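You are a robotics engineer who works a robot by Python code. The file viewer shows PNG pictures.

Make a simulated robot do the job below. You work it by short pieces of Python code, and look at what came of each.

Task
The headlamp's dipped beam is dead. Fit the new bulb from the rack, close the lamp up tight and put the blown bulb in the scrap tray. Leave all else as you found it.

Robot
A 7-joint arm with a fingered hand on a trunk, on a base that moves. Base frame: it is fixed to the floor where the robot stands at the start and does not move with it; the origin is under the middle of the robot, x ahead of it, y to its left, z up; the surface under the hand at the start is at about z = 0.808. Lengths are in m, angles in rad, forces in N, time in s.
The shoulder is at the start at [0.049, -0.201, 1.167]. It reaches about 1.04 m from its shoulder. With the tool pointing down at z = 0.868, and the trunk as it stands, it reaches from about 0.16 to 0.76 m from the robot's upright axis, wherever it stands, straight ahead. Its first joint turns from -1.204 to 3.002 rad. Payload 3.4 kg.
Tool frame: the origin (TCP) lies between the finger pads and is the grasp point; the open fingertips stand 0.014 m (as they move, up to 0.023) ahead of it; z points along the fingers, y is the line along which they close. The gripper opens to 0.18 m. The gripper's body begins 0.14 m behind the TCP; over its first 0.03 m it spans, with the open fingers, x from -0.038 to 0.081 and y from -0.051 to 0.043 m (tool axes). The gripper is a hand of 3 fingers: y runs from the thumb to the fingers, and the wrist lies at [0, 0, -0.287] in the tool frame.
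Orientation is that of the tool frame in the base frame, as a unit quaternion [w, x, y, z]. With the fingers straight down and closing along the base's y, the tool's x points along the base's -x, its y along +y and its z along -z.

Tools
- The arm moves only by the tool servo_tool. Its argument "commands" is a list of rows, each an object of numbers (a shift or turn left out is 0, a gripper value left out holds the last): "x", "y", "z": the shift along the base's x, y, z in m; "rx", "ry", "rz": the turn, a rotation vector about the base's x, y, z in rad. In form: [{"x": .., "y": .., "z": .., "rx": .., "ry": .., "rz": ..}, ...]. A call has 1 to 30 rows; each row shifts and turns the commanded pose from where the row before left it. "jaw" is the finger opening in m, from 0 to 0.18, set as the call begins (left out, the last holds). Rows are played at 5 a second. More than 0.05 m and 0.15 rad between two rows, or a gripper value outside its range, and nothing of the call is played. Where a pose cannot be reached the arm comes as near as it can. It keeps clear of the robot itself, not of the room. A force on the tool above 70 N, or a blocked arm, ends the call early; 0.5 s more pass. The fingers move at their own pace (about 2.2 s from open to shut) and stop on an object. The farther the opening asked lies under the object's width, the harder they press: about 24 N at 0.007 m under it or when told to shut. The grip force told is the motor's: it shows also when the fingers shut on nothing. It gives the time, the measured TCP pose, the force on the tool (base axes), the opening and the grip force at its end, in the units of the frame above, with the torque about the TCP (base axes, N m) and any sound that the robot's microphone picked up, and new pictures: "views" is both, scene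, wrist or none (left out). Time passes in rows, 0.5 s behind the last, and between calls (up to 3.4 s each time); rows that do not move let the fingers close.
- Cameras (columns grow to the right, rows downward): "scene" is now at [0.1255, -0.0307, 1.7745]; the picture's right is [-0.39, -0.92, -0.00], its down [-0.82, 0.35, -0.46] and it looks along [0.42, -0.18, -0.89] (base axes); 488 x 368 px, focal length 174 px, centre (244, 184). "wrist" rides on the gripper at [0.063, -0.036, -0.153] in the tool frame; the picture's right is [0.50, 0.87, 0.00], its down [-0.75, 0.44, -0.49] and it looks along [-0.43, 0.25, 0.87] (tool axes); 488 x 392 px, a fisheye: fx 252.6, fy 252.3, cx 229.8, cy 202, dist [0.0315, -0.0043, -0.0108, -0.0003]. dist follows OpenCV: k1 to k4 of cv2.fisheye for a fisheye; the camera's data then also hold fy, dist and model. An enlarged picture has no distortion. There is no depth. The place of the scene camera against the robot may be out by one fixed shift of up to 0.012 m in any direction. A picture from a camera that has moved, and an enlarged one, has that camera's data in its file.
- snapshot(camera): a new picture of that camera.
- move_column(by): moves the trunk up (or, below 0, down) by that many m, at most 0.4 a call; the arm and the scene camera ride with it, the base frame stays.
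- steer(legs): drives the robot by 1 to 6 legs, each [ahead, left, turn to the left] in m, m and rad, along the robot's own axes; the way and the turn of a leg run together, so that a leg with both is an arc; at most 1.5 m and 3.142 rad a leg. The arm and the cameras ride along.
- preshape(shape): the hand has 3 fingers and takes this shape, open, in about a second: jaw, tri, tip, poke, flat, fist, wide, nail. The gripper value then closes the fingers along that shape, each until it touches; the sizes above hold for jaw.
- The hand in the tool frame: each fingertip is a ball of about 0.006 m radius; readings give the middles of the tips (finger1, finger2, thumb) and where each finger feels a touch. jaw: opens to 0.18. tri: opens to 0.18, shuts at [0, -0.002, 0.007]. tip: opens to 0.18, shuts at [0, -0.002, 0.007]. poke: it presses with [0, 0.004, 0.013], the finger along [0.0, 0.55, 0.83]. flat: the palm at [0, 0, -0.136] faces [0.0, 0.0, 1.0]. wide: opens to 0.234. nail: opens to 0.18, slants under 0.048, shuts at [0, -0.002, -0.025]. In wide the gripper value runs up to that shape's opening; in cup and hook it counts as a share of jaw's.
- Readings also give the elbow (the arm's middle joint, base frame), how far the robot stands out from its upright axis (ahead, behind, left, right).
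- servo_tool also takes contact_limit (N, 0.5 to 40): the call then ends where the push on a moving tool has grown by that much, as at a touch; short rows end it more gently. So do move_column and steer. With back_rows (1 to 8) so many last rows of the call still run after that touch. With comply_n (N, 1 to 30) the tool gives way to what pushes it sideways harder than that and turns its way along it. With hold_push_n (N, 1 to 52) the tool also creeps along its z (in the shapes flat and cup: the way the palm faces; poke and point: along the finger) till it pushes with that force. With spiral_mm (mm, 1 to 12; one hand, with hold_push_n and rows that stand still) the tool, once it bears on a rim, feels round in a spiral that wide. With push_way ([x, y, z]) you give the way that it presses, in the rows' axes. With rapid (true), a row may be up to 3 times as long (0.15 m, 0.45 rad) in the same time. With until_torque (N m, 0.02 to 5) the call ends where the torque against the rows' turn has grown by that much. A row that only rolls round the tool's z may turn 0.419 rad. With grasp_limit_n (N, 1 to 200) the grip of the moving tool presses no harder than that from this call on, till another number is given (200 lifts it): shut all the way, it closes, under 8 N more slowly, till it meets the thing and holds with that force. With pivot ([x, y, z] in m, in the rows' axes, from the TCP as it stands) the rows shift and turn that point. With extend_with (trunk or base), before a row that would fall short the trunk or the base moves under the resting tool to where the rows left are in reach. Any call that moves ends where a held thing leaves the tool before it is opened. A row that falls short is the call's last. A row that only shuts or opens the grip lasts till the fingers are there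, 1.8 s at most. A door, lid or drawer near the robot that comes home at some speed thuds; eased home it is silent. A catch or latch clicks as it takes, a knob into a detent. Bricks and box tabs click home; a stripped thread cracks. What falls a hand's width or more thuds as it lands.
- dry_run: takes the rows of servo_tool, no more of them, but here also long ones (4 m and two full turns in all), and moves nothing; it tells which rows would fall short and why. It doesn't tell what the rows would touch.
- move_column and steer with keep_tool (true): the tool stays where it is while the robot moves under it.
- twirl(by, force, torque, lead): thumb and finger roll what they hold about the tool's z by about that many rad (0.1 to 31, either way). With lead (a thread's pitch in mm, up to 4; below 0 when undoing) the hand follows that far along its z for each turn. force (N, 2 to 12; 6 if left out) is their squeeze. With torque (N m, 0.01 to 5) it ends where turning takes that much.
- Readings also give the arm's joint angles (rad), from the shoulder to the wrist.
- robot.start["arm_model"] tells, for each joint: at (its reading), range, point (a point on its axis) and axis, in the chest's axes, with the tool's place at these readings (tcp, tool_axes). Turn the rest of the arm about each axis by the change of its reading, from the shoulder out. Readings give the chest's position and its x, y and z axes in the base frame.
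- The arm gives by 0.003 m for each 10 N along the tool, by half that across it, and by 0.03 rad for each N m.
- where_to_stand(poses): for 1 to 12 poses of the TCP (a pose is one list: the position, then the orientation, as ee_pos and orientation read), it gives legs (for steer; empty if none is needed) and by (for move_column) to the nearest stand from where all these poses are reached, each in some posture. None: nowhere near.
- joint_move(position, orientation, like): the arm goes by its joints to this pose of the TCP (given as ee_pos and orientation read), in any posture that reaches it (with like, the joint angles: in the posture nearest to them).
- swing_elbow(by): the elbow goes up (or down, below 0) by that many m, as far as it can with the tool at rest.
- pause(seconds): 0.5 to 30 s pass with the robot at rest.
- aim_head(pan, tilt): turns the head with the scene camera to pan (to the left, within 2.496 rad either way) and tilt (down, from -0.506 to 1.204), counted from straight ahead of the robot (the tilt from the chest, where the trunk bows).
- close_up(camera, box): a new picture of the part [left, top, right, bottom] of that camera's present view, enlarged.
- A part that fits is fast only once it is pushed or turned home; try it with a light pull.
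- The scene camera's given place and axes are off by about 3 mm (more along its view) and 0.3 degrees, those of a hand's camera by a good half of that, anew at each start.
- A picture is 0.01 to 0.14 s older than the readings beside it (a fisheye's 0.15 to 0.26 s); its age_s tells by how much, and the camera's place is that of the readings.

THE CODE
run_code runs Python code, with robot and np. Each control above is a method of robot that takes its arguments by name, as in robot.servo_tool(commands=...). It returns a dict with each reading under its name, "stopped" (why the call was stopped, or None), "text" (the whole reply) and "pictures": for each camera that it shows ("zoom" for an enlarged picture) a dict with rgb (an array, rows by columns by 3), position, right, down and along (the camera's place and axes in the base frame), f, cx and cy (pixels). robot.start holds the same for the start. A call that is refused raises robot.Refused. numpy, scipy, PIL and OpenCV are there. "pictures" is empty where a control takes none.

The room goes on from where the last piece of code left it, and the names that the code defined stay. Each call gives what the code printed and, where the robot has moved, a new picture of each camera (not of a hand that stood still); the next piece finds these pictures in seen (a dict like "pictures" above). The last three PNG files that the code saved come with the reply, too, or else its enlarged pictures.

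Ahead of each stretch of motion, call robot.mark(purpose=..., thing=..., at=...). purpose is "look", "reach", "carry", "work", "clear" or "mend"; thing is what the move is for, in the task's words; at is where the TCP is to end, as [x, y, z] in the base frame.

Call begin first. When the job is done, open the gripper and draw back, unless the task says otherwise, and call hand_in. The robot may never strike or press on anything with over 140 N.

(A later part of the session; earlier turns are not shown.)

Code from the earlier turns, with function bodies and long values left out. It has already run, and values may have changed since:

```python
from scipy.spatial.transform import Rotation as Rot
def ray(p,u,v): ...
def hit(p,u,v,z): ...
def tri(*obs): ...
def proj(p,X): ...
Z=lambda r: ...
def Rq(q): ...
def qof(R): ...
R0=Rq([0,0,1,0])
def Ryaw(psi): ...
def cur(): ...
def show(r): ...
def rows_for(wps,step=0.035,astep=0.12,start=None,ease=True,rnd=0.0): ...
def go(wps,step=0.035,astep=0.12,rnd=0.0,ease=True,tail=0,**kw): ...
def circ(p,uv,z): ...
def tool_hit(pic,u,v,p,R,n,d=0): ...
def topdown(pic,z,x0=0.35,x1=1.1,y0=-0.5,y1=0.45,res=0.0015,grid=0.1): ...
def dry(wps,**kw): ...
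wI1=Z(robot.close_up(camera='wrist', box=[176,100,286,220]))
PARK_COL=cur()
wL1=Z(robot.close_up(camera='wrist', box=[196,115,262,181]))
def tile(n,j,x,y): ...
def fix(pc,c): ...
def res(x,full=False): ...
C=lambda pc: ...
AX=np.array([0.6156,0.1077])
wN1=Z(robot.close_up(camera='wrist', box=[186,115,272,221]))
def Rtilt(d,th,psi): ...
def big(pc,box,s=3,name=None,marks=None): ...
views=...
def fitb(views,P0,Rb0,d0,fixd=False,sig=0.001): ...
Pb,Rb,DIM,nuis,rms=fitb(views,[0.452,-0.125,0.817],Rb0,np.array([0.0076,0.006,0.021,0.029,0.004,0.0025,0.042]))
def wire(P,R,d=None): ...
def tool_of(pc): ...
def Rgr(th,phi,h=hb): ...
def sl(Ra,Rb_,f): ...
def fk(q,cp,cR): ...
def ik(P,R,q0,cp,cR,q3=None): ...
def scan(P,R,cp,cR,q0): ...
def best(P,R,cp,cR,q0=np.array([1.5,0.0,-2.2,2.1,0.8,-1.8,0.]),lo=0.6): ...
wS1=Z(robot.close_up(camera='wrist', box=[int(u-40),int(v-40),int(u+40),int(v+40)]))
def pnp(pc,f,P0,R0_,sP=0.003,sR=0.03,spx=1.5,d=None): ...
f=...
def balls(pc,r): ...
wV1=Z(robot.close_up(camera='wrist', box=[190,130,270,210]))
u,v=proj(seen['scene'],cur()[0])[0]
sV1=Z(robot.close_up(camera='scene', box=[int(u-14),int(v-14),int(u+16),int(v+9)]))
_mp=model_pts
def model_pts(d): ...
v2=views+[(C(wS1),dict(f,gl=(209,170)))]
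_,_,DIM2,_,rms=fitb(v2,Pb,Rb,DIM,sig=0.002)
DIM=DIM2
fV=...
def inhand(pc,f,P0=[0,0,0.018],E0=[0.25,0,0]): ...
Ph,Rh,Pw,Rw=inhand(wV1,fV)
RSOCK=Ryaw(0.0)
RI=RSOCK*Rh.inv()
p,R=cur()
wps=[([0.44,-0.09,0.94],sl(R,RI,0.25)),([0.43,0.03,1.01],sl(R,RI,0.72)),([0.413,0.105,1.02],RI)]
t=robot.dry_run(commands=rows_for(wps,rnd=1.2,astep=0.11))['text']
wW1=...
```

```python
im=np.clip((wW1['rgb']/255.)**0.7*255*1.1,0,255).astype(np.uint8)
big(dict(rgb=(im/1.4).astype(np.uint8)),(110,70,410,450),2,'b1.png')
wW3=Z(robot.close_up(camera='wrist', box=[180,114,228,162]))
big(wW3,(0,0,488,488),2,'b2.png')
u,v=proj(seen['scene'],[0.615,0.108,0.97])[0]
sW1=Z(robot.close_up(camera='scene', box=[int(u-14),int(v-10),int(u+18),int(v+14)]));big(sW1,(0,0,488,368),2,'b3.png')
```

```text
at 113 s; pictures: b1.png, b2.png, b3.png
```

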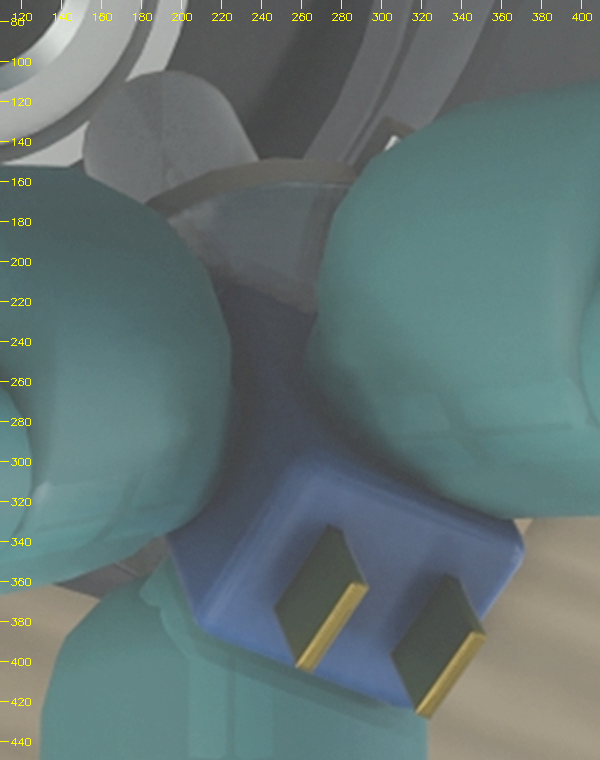

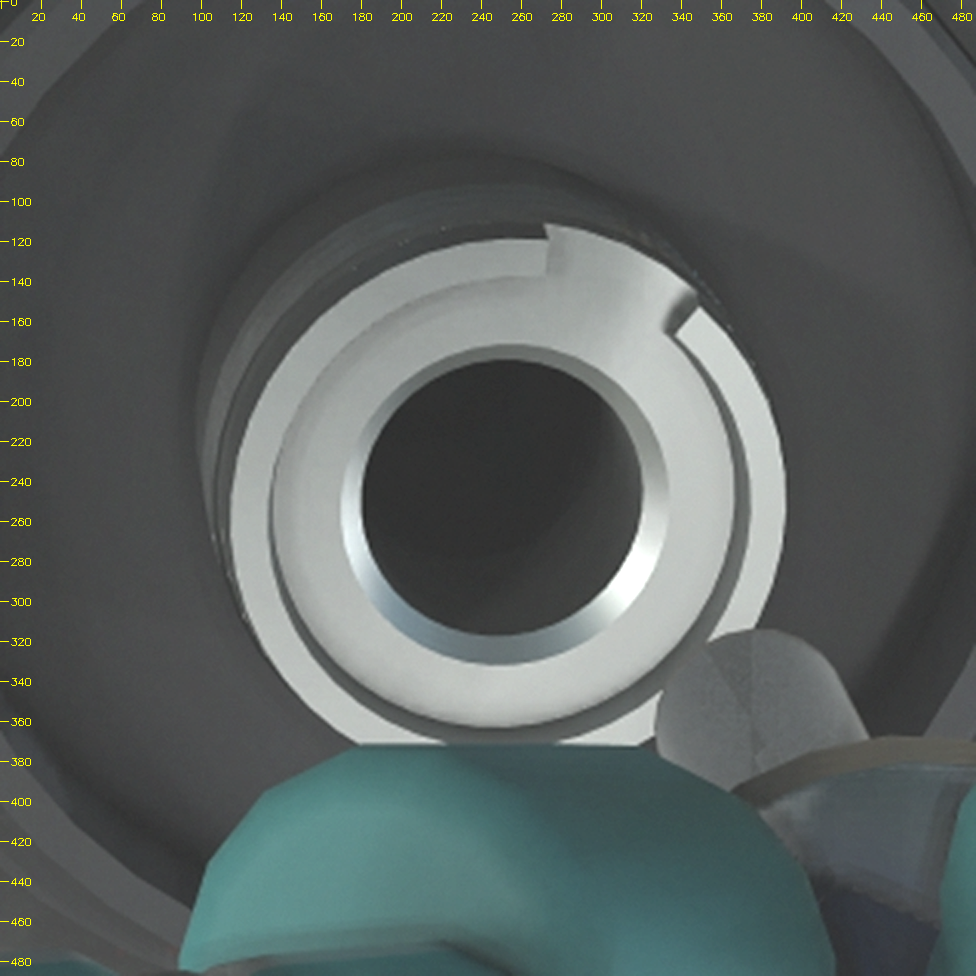

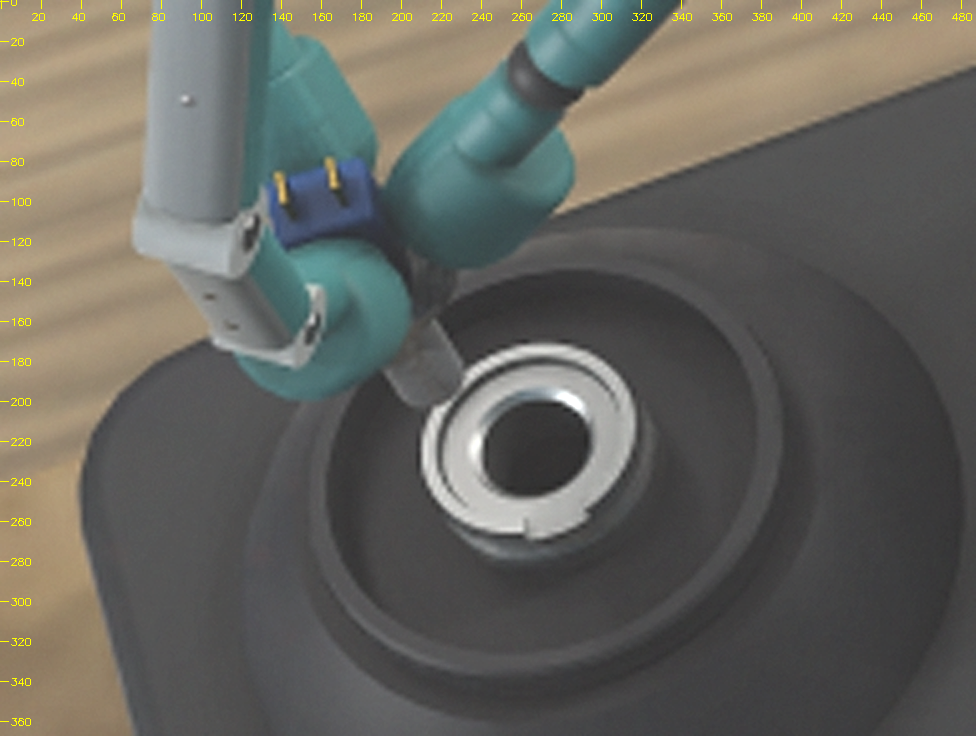

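```python
fW=dict(ge=(258,294),re=(208,384),be=(373,339),pmp=(293,362),pmm=(262,406),ppp=(353,386),ppm=(322,430),gl=(189,143),tabm=(306,136))
Ph,Rh,Pw,Rw=inhand(wW1,fW,P0=[-0.001,0.0024,0.0182])
print('bulb world',Pw,np.degrees((Rw*RSOCK.inv()).as_rotvec()))
so=[(260,119),(190,134),(135,190),(115,260),(130,325),(165,363),(378,312),(392,245),(380,195),(349,154)]
for z in (0.925,0.93,0.935,0.94):
    c=circ(C(wW3),so,z);n=np.array([hit(C(wW3),u,v,z)[:2] for u,v in [(272,119),(272,137),(349,153),(336,166)]])-c[0]
    print(z,c,np.degrees(np.arctan2(-n[:,1],-n[:,0])).round(1),np.linalg.norm(n,axis=1).round(4))
# socket centre also from the earlier wrist view
print(tri((C(wW3),254,254),(C(wN1),242,161),(C(wL1),230,301)))
```

```text
in hand [-0.0013  0.0028  0.0168] rot deg [14.4213 -0.8196 -0.9743] res [ 3.6  3.5  0.2  1.6  1.5  3.  -3.1 -0.9 -0.2 -0.3 -2.3 -2.   0.3 -2.8
 -0.7  0.8  0.7 -2.9]
bulb world [0.6135 0.113  1.0086] [ 1.0819  1.2699 -2.0871]
0.925 (array([0.619 , 0.1098]), np.float64(0.0194), 0.00013) [ 17.8  16.9 -16.9 -16.2] [0.0194 0.0171 0.0194 0.0169]
0.93 (array([0.6177, 0.1083]), np.float64(0.0189), 0.00012) [ 17.8  16.9 -16.9 -16.2] [0.019  0.0167 0.019  0.0166]
0.935 (array([0.6163, 0.1067]), np.float64(0.0185), 0.00012) [ 17.8  16.9 -16.9 -16.2] [0.0186 0.0164 0.0186 0.0162]
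0.94 (array([0.6149, 0.1052]), np.float64(0.0181), 0.00012) [ 17.8  16.9 -16.9 -16.2] [0.0182 0.016  0.0181 0.0159]
(array([0.6186, 0.1096, 0.9242]), [0.0002, 0.0009, 0.001])
at 113 s; pictures: none, as the robot has not moved
```

```python
SOCK=np.array([0.6167,0.1074])
def tool_for(Pbulb,Rbulb=None):
    Rt=(RSOCK if Rbulb is None else Rbulb)*Rh.inv(); return np.array(Pbulb)-Rt.apply(Ph),Rt
Ph=np.array([-0.0013,0.0027,0.0173]);Rh=Rot.from_rotvec(np.radians([14.8,-1.1,-1.5]))
a=tool_for([*SOCK,0.988]);print(a[0])
r=go([a],step=0.008,ease=False,tail=1)
wX1=Z(robot.close_up(camera='wrist', box=[180,120,270,210]))
big(wX1,(0,0,488,488),2,'b1.png')
p,R=cur();print('bulb',p+R.apply(Ph),np.degrees((R*Rh*RSOCK.inv()).as_rotvec()))
```

```text
[0.6156 0.1004 1.0041]
t 114.0 stopped: None pos [0.6163 0.0999 1.0044] rot [ 0.2546  0.0221 -0.0221] F [-1.0, 0.0, -0.3] T [-0.01, 0.01, -0.02] gap 0.0116 grip 12.0
  q [1.815, 0.255, -1.438, 1.463, 1.791, -1.518, -0.312] tips [[0.011, 0.0063, 0.0065], [-0.0093, 0.0059, 0.0065], [0.0002, -0.0067, 0.0052]]
   {'touch': [[0.0077, 0.0058, 0.0062], [-0.0059, 0.0059, 0.0063], [-0.0003, -0.0017, 0.007]], "joints allow a turn about the tool's z of": [3.84, -2.618]}
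bulb [0.6173 0.1068 0.9883] [-0.2057  0.1341  0.2569]
at 114 s; pictures: scene, wrist, b1.png
```

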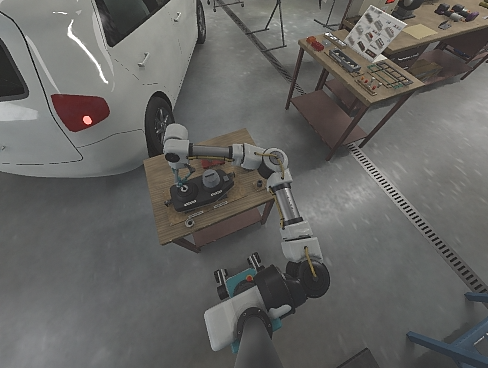

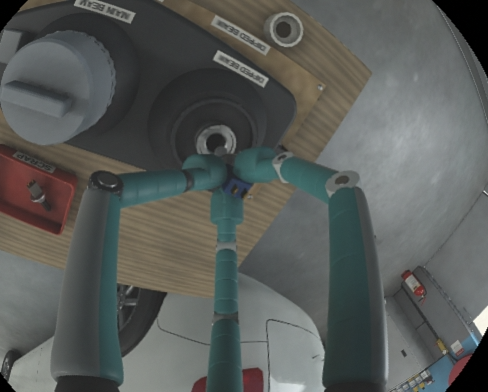

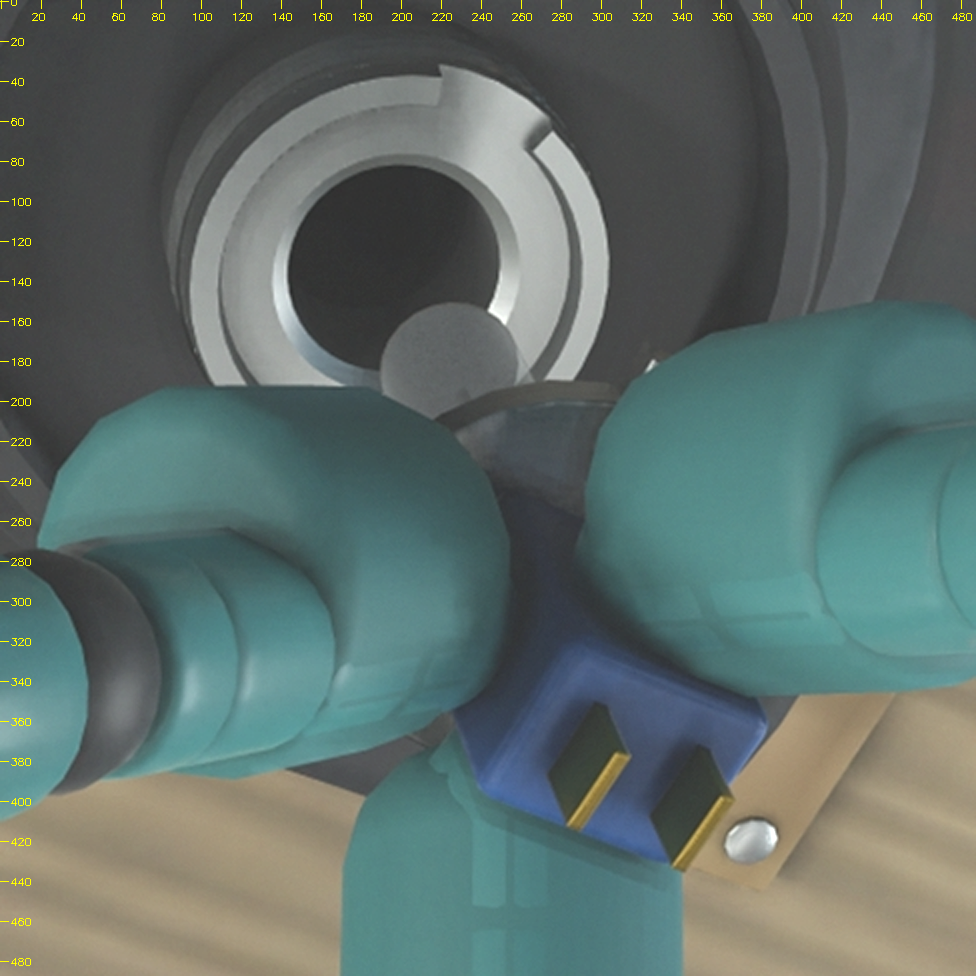

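```python
fX=dict(ge=(286,318),re=(238,394),be=(385,360),pmp=(314,378),pmm=(286,415),ppp=(367,399),ppm=(339,436),gl=(224,185),tabm=(328,179))
Ph2,Rh2,Pw,Rw=inhand(wX1,fX,P0=Ph)
print('bulb world',Pw,np.degrees((Rw*RSOCK.inv()).as_rotvec()),'tip',Pw+Rw.apply([0,0,0.04]))
so=[(205,37),(150,52),(110,92),(94,145),(106,191),(293,183),(304,130),(295,92),(276,65)]
for z in (0.93,0.933,0.936): print(z,circ(C(wX1),so,z))
```

```text
in hand [-0.0014  0.0028  0.017 ] rot deg [14.2764 -0.8704  0.3361] res [ 2.   2.   1.2  2.6  0.7  1.3 -2.1 -1.8  0.2 -0.  -2.4 -1.5 -0.3 -0.9
 -0.8  0.3  1.5 -1.9]
bulb world [0.6167 0.1092 0.9918] [ 0.2016  0.3271 -1.6576] tip [0.6164 0.1094 0.9518]
0.93 (array([0.6183, 0.1111]), np.float64(0.0191), 0.00012)
0.933 (array([0.6174, 0.11  ]), np.float64(0.0189), 0.00012)
0.936 (array([0.6165, 0.1089]), np.float64(0.0186), 0.00011)
at 114 s; pictures: none, as the robot has not moved
```

```python
robot.mark(purpose='work',thing='new bulb',at=[0.6163,0.100,0.947])
rows=[{'z':-0.005,'rz':0.008}]*4+[{'z':-0.005}]*5+[{'z':-0.0025}]*7
r=show(robot.servo_tool(commands=rows,contact_limit=3))
wY1=Z(robot.close_up(camera='wrist', box=[185,130,275,220]))
big(wY1,(0,0,488,488),2,'b1.png')
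u,v=proj(seen['scene'],[0.615,0.108,0.94])[0]
sY1=Z(robot.close_up(camera='scene', box=[int(u-14),int(v-12),int(u+18),int(v+12)]));big(sY1,(0,0,488,368),2,'b3.png')
```

```text
t 117.8 stopped: stopped in row 16: the force on the tool changed by as much as was asked; the commanded pose now lies on the row's line, as far along as the tool got pos [0.6163 0.0992 0.9483] rot [0.2566 0.0261 0.006 ] F [0.8, -0.3, 0.7] T [-0.01, -0.02, 0.03] gap 0.0121 grip 11.9
  q [1.74, 0.265, -1.48, 1.489, 1.735, -1.452, -0.344] tips [[0.011, 0.0063, 0.0065], [-0.0093, 0.0059, 0.0065], [-0.0001, -0.0059, 0.0042]]
   {'touch': [[0.0075, 0.0057, 0.0056], [-0.0065, 0.0052, 0.006], [-0.0006, -0.0024, 0.007]], "joints allow a turn about the tool's z of": [3.84, -2.618], 'stopped in row 16': "the force on the tool changed by as much as was asked; the commanded pose now lies on the row's line, as far along as the tool got"}
at 118 s; pictures: scene, wrist, b1.png, b3.png
```

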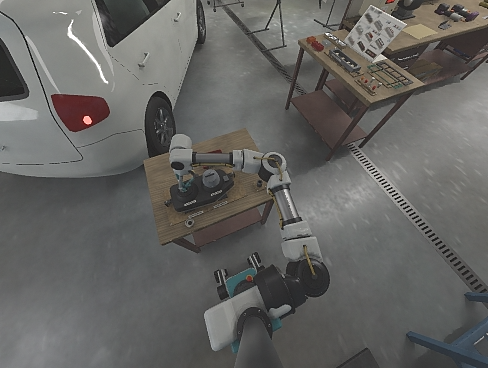

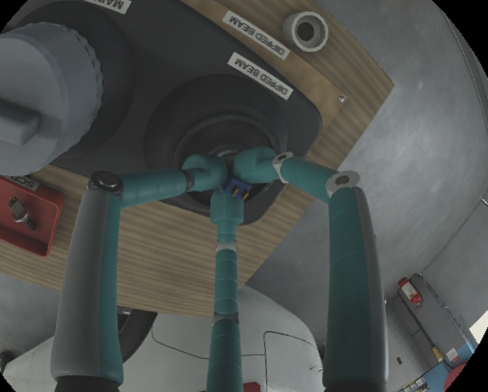

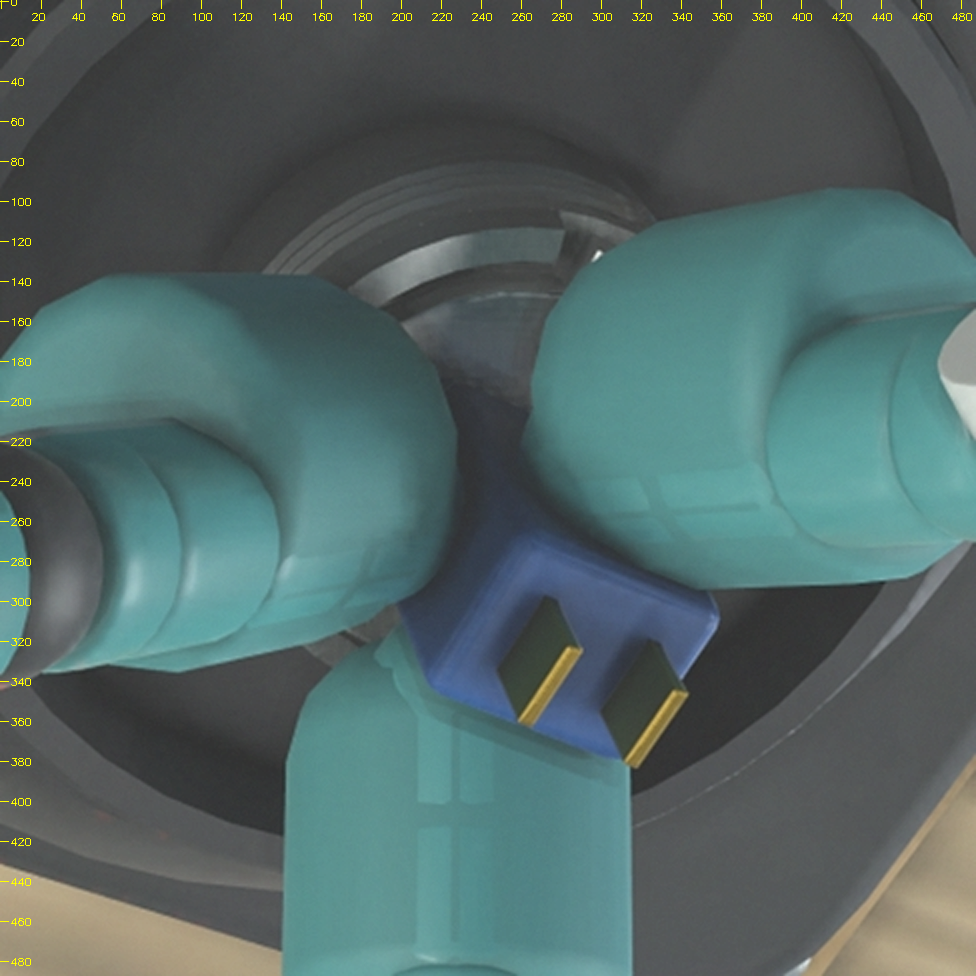

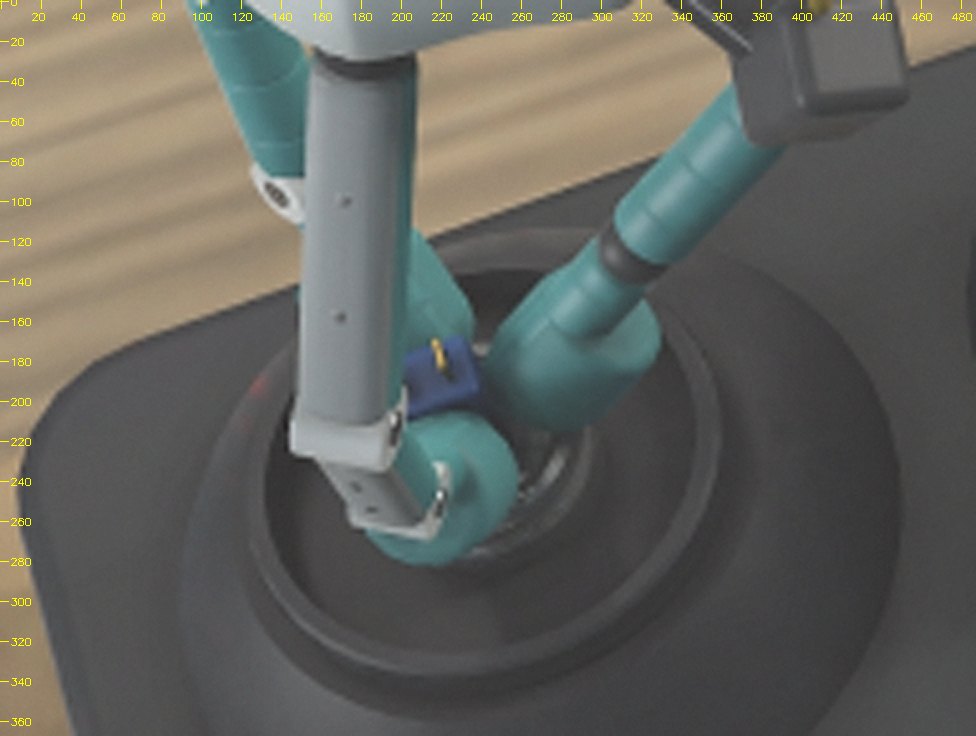

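```python
r=show(robot.servo_tool(commands=[{'z':-0.001},{'z':-0.0007},{'x':0},{'x':0}]))
robot.mark(purpose='clear',thing='new bulb',at=[0.616,0.098,0.995])
r=show(robot.servo_tool(commands=[{'x':0},{'z':0.0015},{'z':0.002},{'z':0.010},{'z':0.018,'rx':-0.05},{'z':0.016,'rx':-0.05}],jaw=0.06))
wZ=robot.snapshot(camera='wrist')['pictures']['wrist']
u,v=proj(C(wZ),[*SOCK,0.94])[0]
wZ1=Z(robot.close_up(camera='wrist', box=[int(u-33),int(v-33),int(u+33),int(v+33)]))
u,v=proj(seen['scene'],[0.615,0.108,0.94])[0]
sZ1=Z(robot.close_up(camera='scene', box=[int(u-13),int(v-10),int(u+15),int(v+11)]))
```

```text
t 119.2 stopped: None pos [0.6158 0.1005 0.9481] rot [0.2566 0.0241 0.006 ] F [-0.1, 0.6, 3.4] T [0.01, -0.06, -0.01] gap 0.0122 grip 12.1
  q [1.738, 0.269, -1.48, 1.494, 1.733, -1.45, -0.342] tips [[0.009, 0.0057, 0.0063], [-0.0097, 0.0055, 0.0059], [-0.0001, -0.0059, 0.0042]]
   {'mean force': [0.68, 0.0, 3.39], 'touch': [[0.0073, 0.0066, 0.0063], [-0.0059, 0.0055, 0.0058], [0.0, -0.002, 0.0073]], "joints allow a turn about the tool's z of": [3.84, -2.618]}
t 122.1 stopped: None pos [0.6154 0.101  0.9934] rot [0.1561 0.022  0.004 ] F [-0.2, 0.4, 0.0] T [0.01, 0.03, 0.02] gap 0.059 grip 0.1
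  q [1.822, 0.188, -1.466, 1.407, 1.768, -1.587, -0.332] tips [[0.0314, 0.0182, 0.0085], [-0.0321, 0.0185, 0.009], [-0.0002, -0.0354, 0.0069]]
   {"joints allow a turn about the tool's z of": [3.84, -2.618]}
at 122 s; pictures: scene, wrist, 161_zoom.png, 162_zoom.png
```

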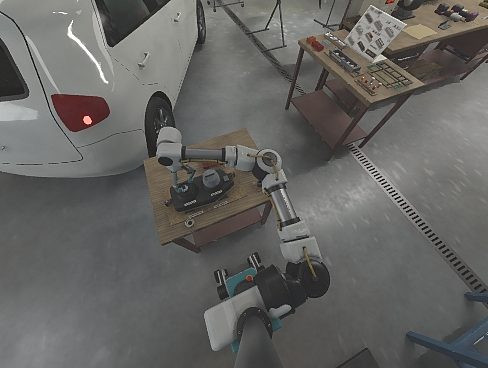

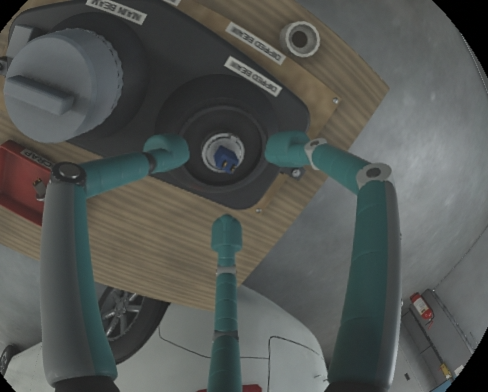

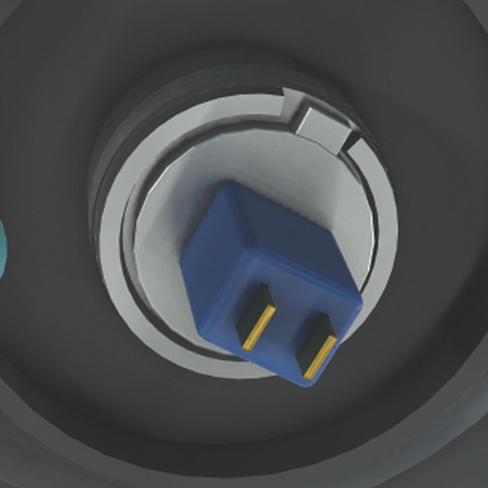

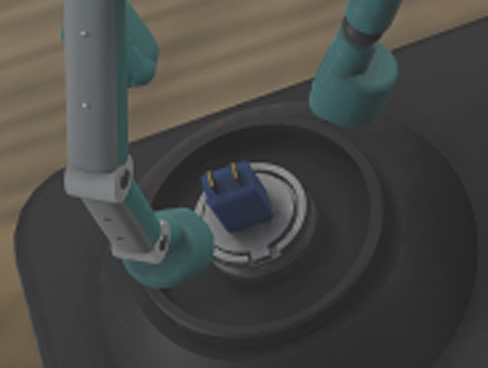

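```python
big(wZ1,(70,60,420,410),3,'b1.png'); big(wL1,(60,120,410,470),3,'b2.png')
fZ=dict(ge=(249,246),re=(199,337),be=(365,294),le=(309,389),gf=(225,179),bf=(333,229),rf=(179,262),pmp=(276,307),pmm=(248,351),ppp=(337,337),ppm=(309,381),tabm=(311,108),tabp=(353,129))
P,R_,e=pnp(C(wZ1),fZ,np.array([0.617,0.108,0.934]),RSOCK,sP=0.004,sR=0.2);print(P,np.degrees((R_*RSOCK.inv()).as_rotvec()),e)
so=[(265,93),(200,100),(140,140),(105,200),(98,255),(120,320),(170,365),(240,378),(380,292),(398,230),(388,178),(362,139)]
for z in (0.93,0.933,0.936): print(z,circ(C(wZ1),so,z))
fL=dict(ge=(189,290),re=(140,374),be=(310,352),le=(258,438),gf=(199,235),bf=(305,291),pmp=(207,347),pmm=(181,392),ppp=(271,383),ppm=(244,426),tabm=(281,166),tabp=(324,188))
P,R_,e=pnp(C(wL1),fL,np.array([0.617,0.108,0.934]),RSOCK,sP=0.004,sR=0.2);print('old',P,np.degrees((R_*RSOCK.inv()).as_rotvec()),e)
```

```text
[0.6167 0.1086 0.9344] [-1.8374  0.2934  0.2434] [ 2.6  1.3  1.  -0.6 -0.7  7.6  2.5 -2.2  1.1  0.8 -2.1  2.8 -0.   1.6
 -1.3 -0.6 -0.2  0.5 -1.7 -2.2 -0.9 -2.1  0.  -3.9 -0.2 -2.8]
0.93 (array([0.6177, 0.1089]), np.float64(0.0193), 0.00018)
0.933 (array([0.6169, 0.108 ]), np.float64(0.019), 0.00018)
0.936 (array([0.616, 0.107]), np.float64(0.0187), 0.00018)
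old [0.6183 0.1082 0.9302] [-0.5169  0.3061  0.5488] [ 4.   0.3  2.8  4.6 -1.2  0.8 -1.4  0.  -1.3  0.3 -1.   2.7 -0.3  0.1
 -0.4  0.2 -1.8 -2.6 -1.5 -1.5  1.2 -3.6  0.9 -1.3]
at 122 s; pictures: b1.png, b2.png
```

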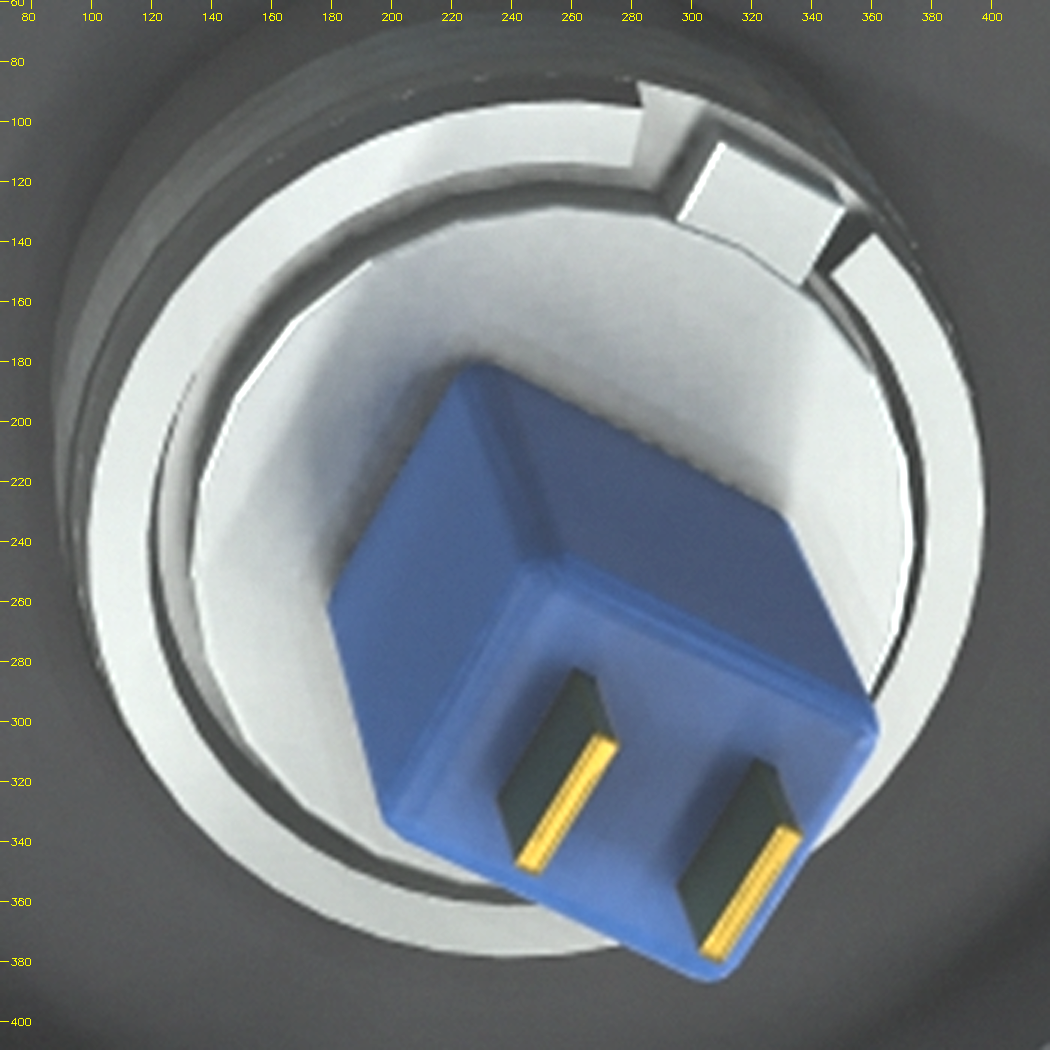

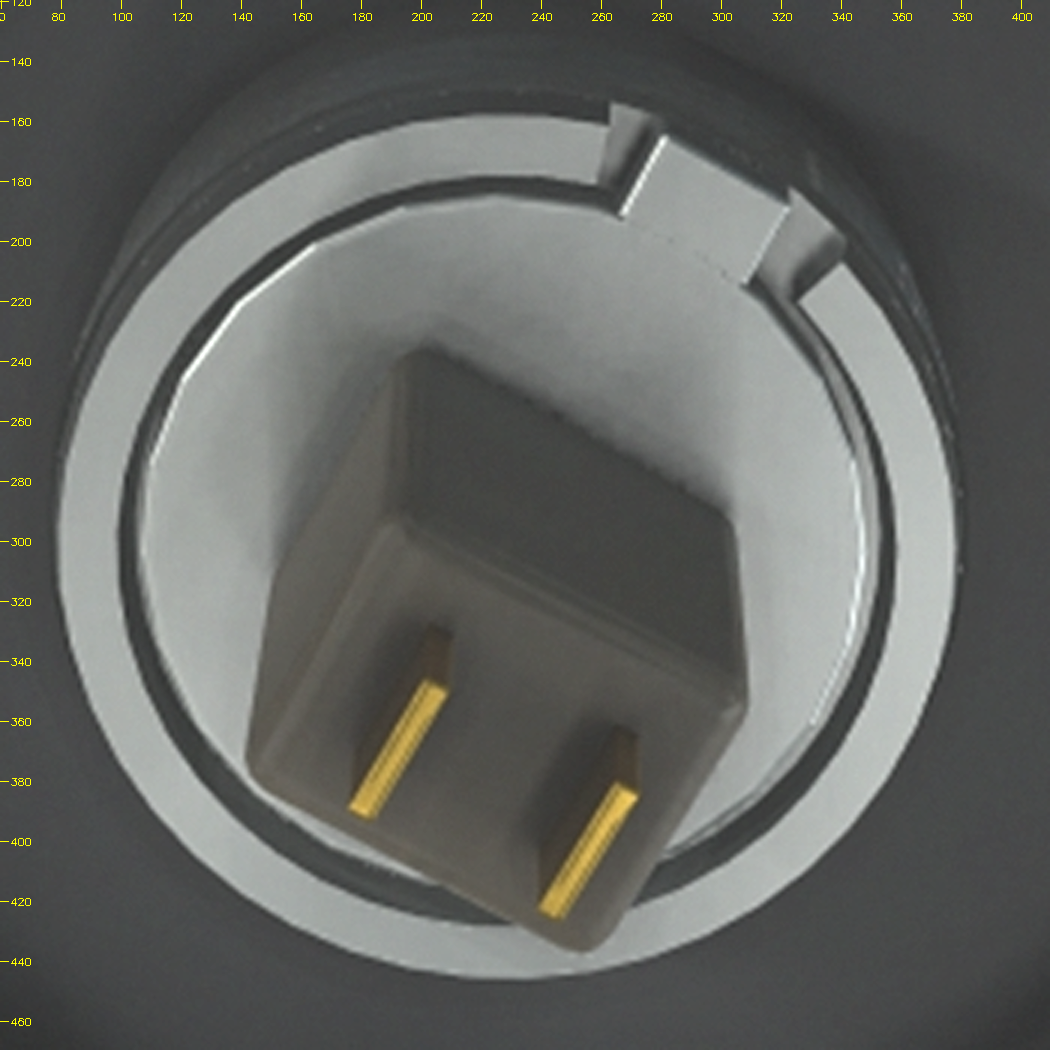

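```python
pc_,Rc_=PARK_COL
robot.mark(purpose='reach',thing='retaining collar',at=[0.462,0.151,0.818])
r=go([([0.50,0.14,0.99],Ryaw(0.35)),([0.463,0.151,0.93],Ryaw(0.524)),([0.463,0.151,0.865],Ryaw(0.524))],rnd=1.2,jaw=0.064,tail=1)
wa1=Z(robot.close_up(camera='wrist', box=[182,110,274,202]))
big(wa1,(0,0,488,488),1,'b1.png')
```

```text
t 124.4 stopped: None pos [0.4623 0.1494 0.8667] rot [-0.002   0.002   0.5258] F [-0.3, 0.1, -0.1] T [0.01, 0.01, 0.01] gap 0.0633 grip 0.1
  q [1.707, 0.115, -1.635, 1.838, 1.588, -1.508, -0.374] tips [[0.0326, 0.0194, 0.0082], [-0.0326, 0.0181, 0.0085], [0.0006, -0.0389, 0.007]]
   {"joints allow a turn about the tool's z of": [3.316, -2.618]}
at 124 s; pictures: scene, wrist, b1.png
```

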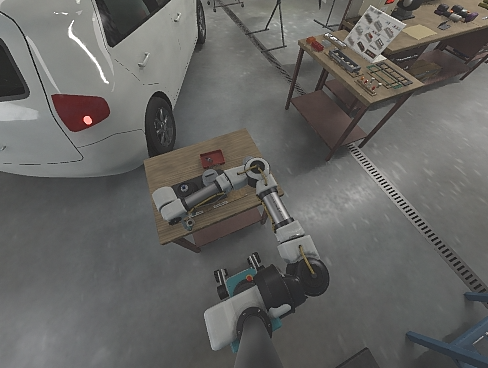

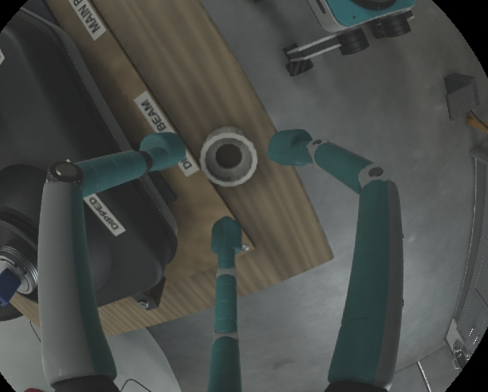

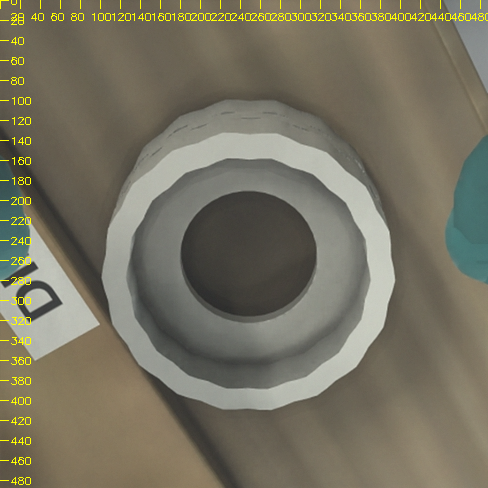

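```python
top=[(245,132),(170,155),(118,210),(102,275),(125,348),(180,397),(250,410),(322,394),(375,345),(395,275),(380,210),(325,152)]
for z in (0.822,0.826,0.83): print(z,circ(C(wa1),top,z))
wa2=Z(robot.close_up(camera='wrist', box=[0,238,50,305]))
u,v=proj(seen['scene'],[0.615,0.108,0.94])[0]
sa1=Z(robot.close_up(camera='scene', box=[int(u-11),int(v-8),int(u+13),int(v+10)]))
```

```text
0.822 (array([0.4639, 0.1522]), np.float64(0.0241), 0.00016)
0.826 (array([0.4631, 0.1509]), np.float64(0.0236), 0.00015)
0.83 (array([0.4624, 0.1497]), np.float64(0.0231), 0.00015)
at 124 s; pictures: 167_zoom.png, 168_zoom.png
```

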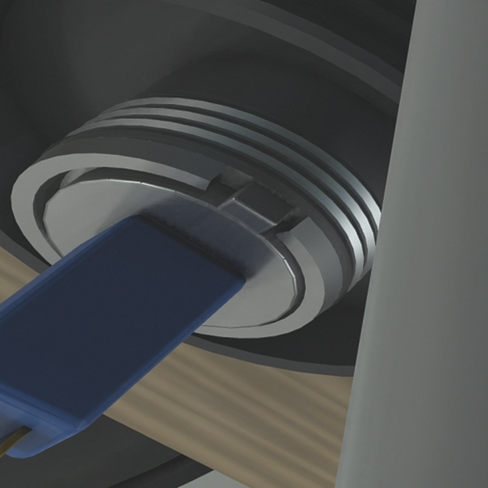

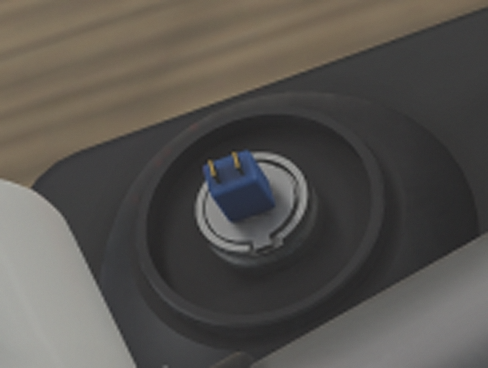

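```python
r=go([([0.4628,0.1507,0.8175],Ryaw(0.524))],step=0.016,jaw=0.060)
r=show(robot.servo_tool(commands=[{'x':0}]*3,jaw=0.03,grasp_limit_n=200))
ok=0.038<r['finger_gap']<0.047
if ok:
    robot.mark(purpose='carry',thing='retaining collar',at=[0.615,0.108,0.946])
    p,R=cur()
    r=go([([p[0],p[1],0.90],Ryaw(0.6)),([0.49,0.145,0.985],Ryaw(1.3)),([0.58,0.117,1.01],Ryaw(2.15)),([0.6152,0.108,0.997],Ryaw(2.55))],step=0.03,astep=0.14,rnd=1.2,tail=1)
    wb1=Z(robot.close_up(camera='wrist', box=[176,110,286,220]));big(wb1,(0,0,488,488),2,'b1.png')
    u,v=proj(seen['scene'],[0.615,0.108,0.96])[0]
    sb1=Z(robot.close_up(camera='scene', box=[int(u-14),int(v-12),int(u+18),int(v+12)]));big(sb1,(0,0,488,368),2,'b3.png')
```

```text
t 126.0 stopped: None pos [0.4636 0.1511 0.8166] rot [-0.002   0.002   0.5258] F [-0.2, 0.6, -0.4] T [-0.01, -0.02, 0.04] gap 0.0594 grip 0.1
  q [1.648, 0.105, -1.707, 1.82, 1.513, -1.449, -0.374] tips [[0.0323, 0.0173, 0.0076], [-0.0305, 0.0187, 0.0077], [0.0001, -0.0365, 0.0071]]
   {"joints allow a turn about the tool's z of": [3.316, -2.618]}
t 127.4 stopped: None pos [0.4635 0.151  0.8165] rot [-0.002   0.002   0.5258] F [-0.1, -0.5, 0.4] T [0.0, -0.02, 0.04] gap 0.0409 grip 23.9
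  q [1.648, 0.105, -1.707, 1.822, 1.513, -1.447, -0.374] tips [[0.0234, 0.0138, 0.0072], [-0.0222, 0.014, 0.0068], [-0.0001, -0.0235, 0.0058]]
   {'mean force': [0.0, 0.19, 0.21], 'touch': [[0.0206, 0.0132, 0.007], [-0.0197, 0.012, 0.0065], [0.0001, -0.0203, 0.0057]], "joints allow a turn about the tool's z of": [3.316, -2.618]}
t 131.5 stopped: None pos [0.6168 0.1098 0.9966] rot [0.008  0.0053 2.5531] F [0.0, -0.3, -0.6] T [0.05, -0.02, -0.01] gap 0.0412 grip 23.8
  q [1.805, 0.056, -1.424, 1.295, 1.66, -1.759, -2.864] tips [[0.0232, 0.0138, 0.007], [-0.0222, 0.014, 0.0068], [-0.0001, -0.0235, 0.0058]]
   {'touch': [[0.0214, 0.013, 0.0062], [-0.0197, 0.0117, 0.007], [0.0, -0.0194, 0.0063]], "joints allow a turn about the tool's z of": [5.934, 0.0]}
at 132 s; pictures: scene, wrist, b1.png, b3.png
```

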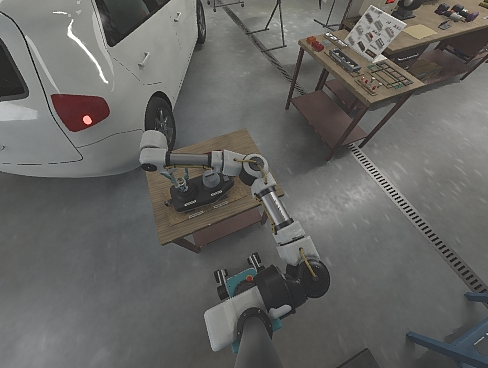

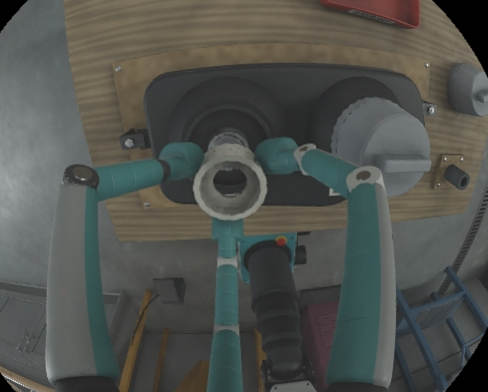

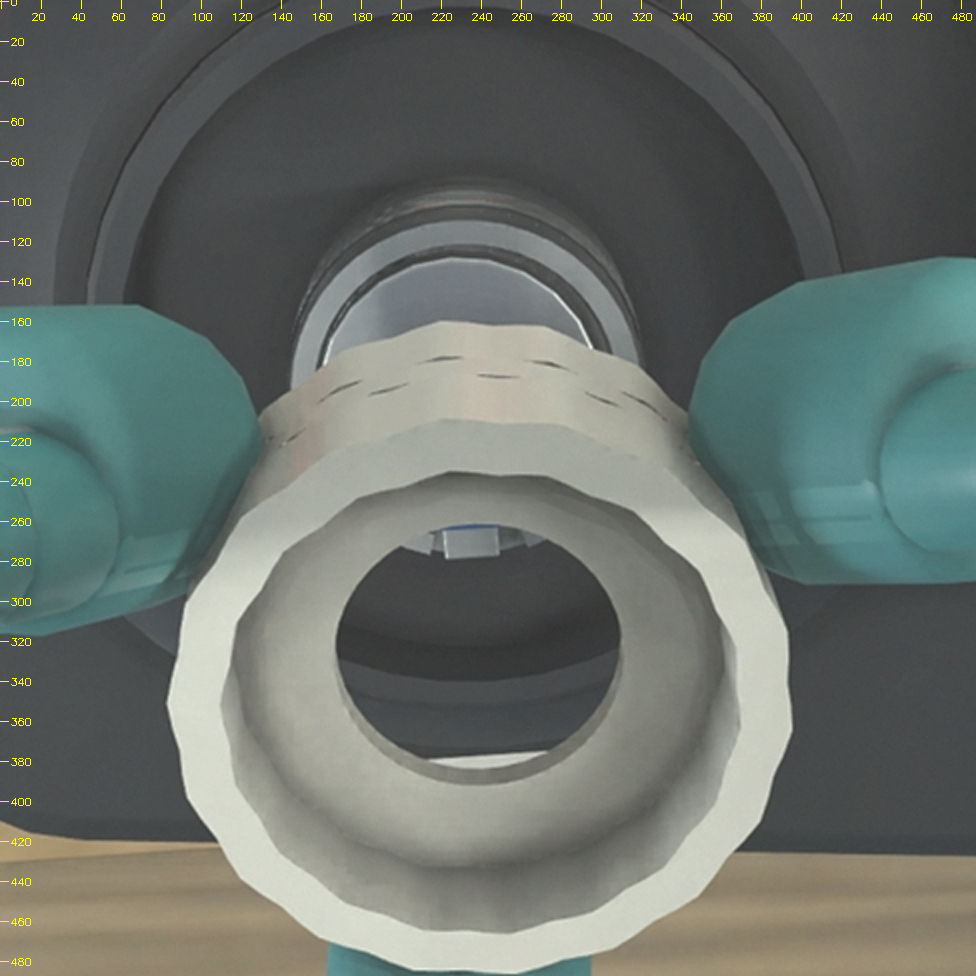

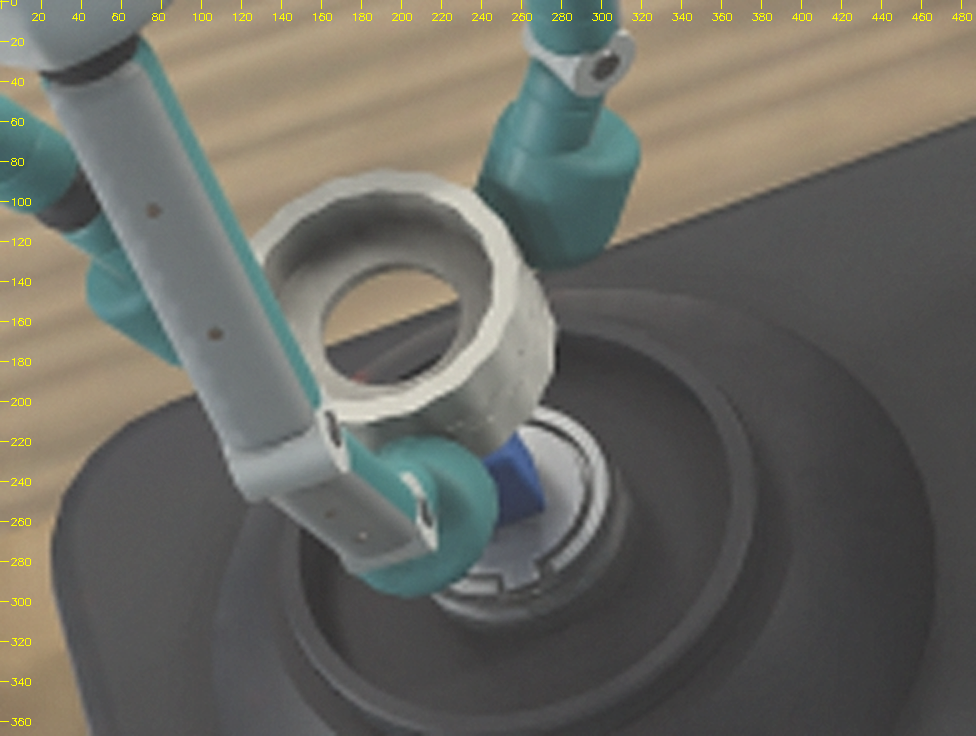

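```python
topb=[(235,209),(150,232),(100,285),(83,352),(100,412),(160,468),(245,486),(320,466),(378,412),(395,350),(380,288),(325,228)]
topI=[(235,226),(150,248),(101,303),(91,360),(110,420),(165,466),(232,478),(300,463),(352,420),(372,352),(353,289),(300,241)]
sb_=[(233,109),(195,117),(165,140),(148,172),(145,192),(270,116),(300,140),(319,178)]
sI=[(232,137),(195,145),(168,168),(153,198),(270,146),(297,170),(310,205)]
for n,pc,tp,so in (('now',wb1,topb,sb_),('ref',wI1,topI,sI)):
    p,R=tool_of(pc)
    for dz in (0.006,0.009): print(n,'collar',dz,circ(C(pc),tp,p[2]+dz))
    print(n,'socket',circ(C(pc),so,0.934),'tcp',p)
```

```text
now collar 0.006 (array([0.6145, 0.1056]), np.float64(0.0242), 0.00013)
now collar 0.009 (array([0.616 , 0.1055]), np.float64(0.0238), 0.00013)
now socket (array([0.6168, 0.1067]), np.float64(0.0186), 7e-05) tcp [0.6183 0.1064 0.9981]
ref collar 0.006 (array([0.6133, 0.1063]), np.float64(0.0239), 0.00017)
ref collar 0.009 (array([0.6148, 0.1059]), np.float64(0.0234), 0.00016)
ref socket (array([0.6164, 0.1059]), np.float64(0.0182), 9e-05) tcp [0.6154 0.1054 0.9963]
at 132 s; pictures: none, as the robot has not moved
```

```python
rows=[{'z':-0.005,'y':0.0006,'x':-0.0002}]*2+[{'z':-0.005}]*6+[{'z':-0.003}]*7
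r=show(robot.servo_tool(commands=rows,contact_limit=3))
wc1=Z(robot.close_up(camera='wrist', box=[182,135,274,227]))
```

```text
t 135.3 stopped: stopped in row 15: the force on the tool changed by as much as was asked; the commanded pose now lies on the row's line, as far along as the tool got pos [0.6147 0.1097 0.9405] rot [0.0053 0.0053 2.5531] F [-0.2, 0.3, 1.4] T [0.0, -0.02, 0.01] gap 0.0412 grip 23.9
  q [1.73, 0.075, -1.473, 1.347, 1.606, -1.686, -2.845] tips [[0.0239, 0.0138, 0.0067], [-0.0216, 0.0133, 0.0058], [0.0, -0.0243, 0.0057]]
   {'touch': [[0.021, 0.012, 0.007], [-0.0197, 0.0118, 0.0059], [0.0002, -0.0206, 0.0065]], "joints allow a turn about the tool's z of": [6.283, 0.0], 'stopped in row 15': "the force on the tool changed by as much as was asked; the commanded pose now lies on the row's line, as far along as the tool got"}
at 135 s; pictures: scene, wrist, 176_zoom.png
```

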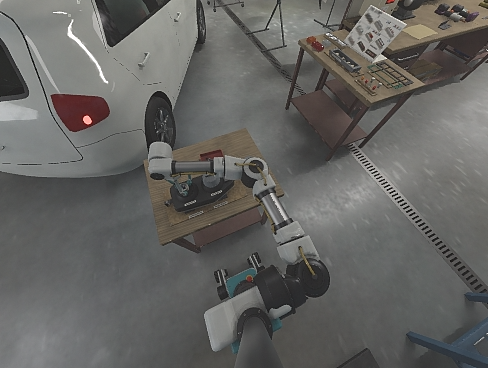

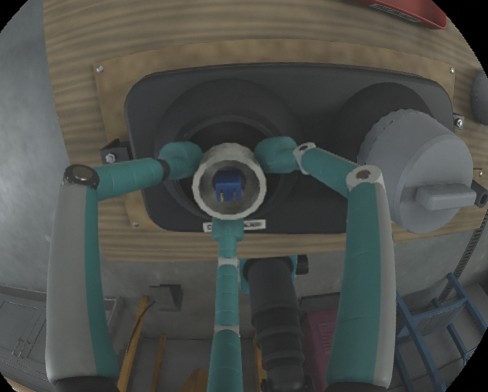

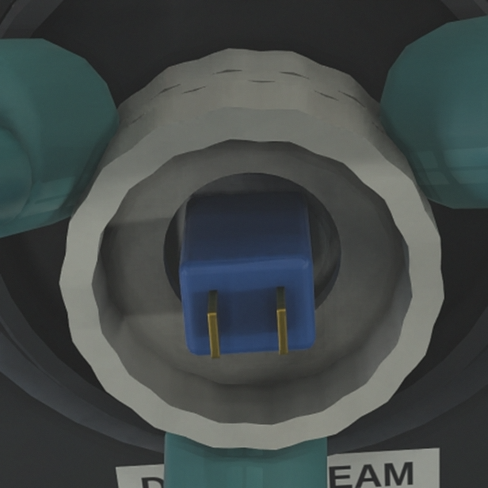

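```python
robot.mark(purpose='work',thing='retaining collar',at=[0.6147,0.109,0.936])
r=show(robot.servo_tool(commands=[{'x':0},{'rz':-0.1},{'rz':-0.2}]+[{'rz':-0.27}]*19+[{'rz':-0.12}],hold_push_n=5,until_torque=0.4))
print(r['text'][:200])
wd1=Z(robot.close_up(camera='wrist', box=[182,135,274,227]))
```

```text
t 140.4 stopped: None pos [0.6144 0.1086 0.9366] rot [-0.009   0.     -2.9994] F [-1.9, -3.2, 3.5] T [-0.03, 0.06, 0.02] gap 0.0418 grip 24.1
  q [1.567, 0.04, -1.25, 1.342, 1.396, -1.855, 2.69] tips [[0.0234, 0.0131, 0.0065], [-0.0233, 0.0129, 0.0053], [0.0, -0.0249, 0.0062]]
   {'touch': [[0.02, 0.012, 0.0065], [-0.0201, 0.0105, 0.006], [-0.0003, -0.0219, 0.0059]], "joints allow a turn about the tool's z of": [0.349, -5.585]}
t: 140.4
ee_pos: [0.6144, 0.1086, 0.9366]
orientation: [0.0, 0.997, 0.071, -0.003]
wrist_force: [-1.9, -3.2, 3.5]
ft_torque: [-0.03, 0.06, 0.02]
finger_gap: 0.0418
gripper_force: 24.1
shape: jaw
finge
at 140 s; pictures: scene, wrist, 179_zoom.png
```

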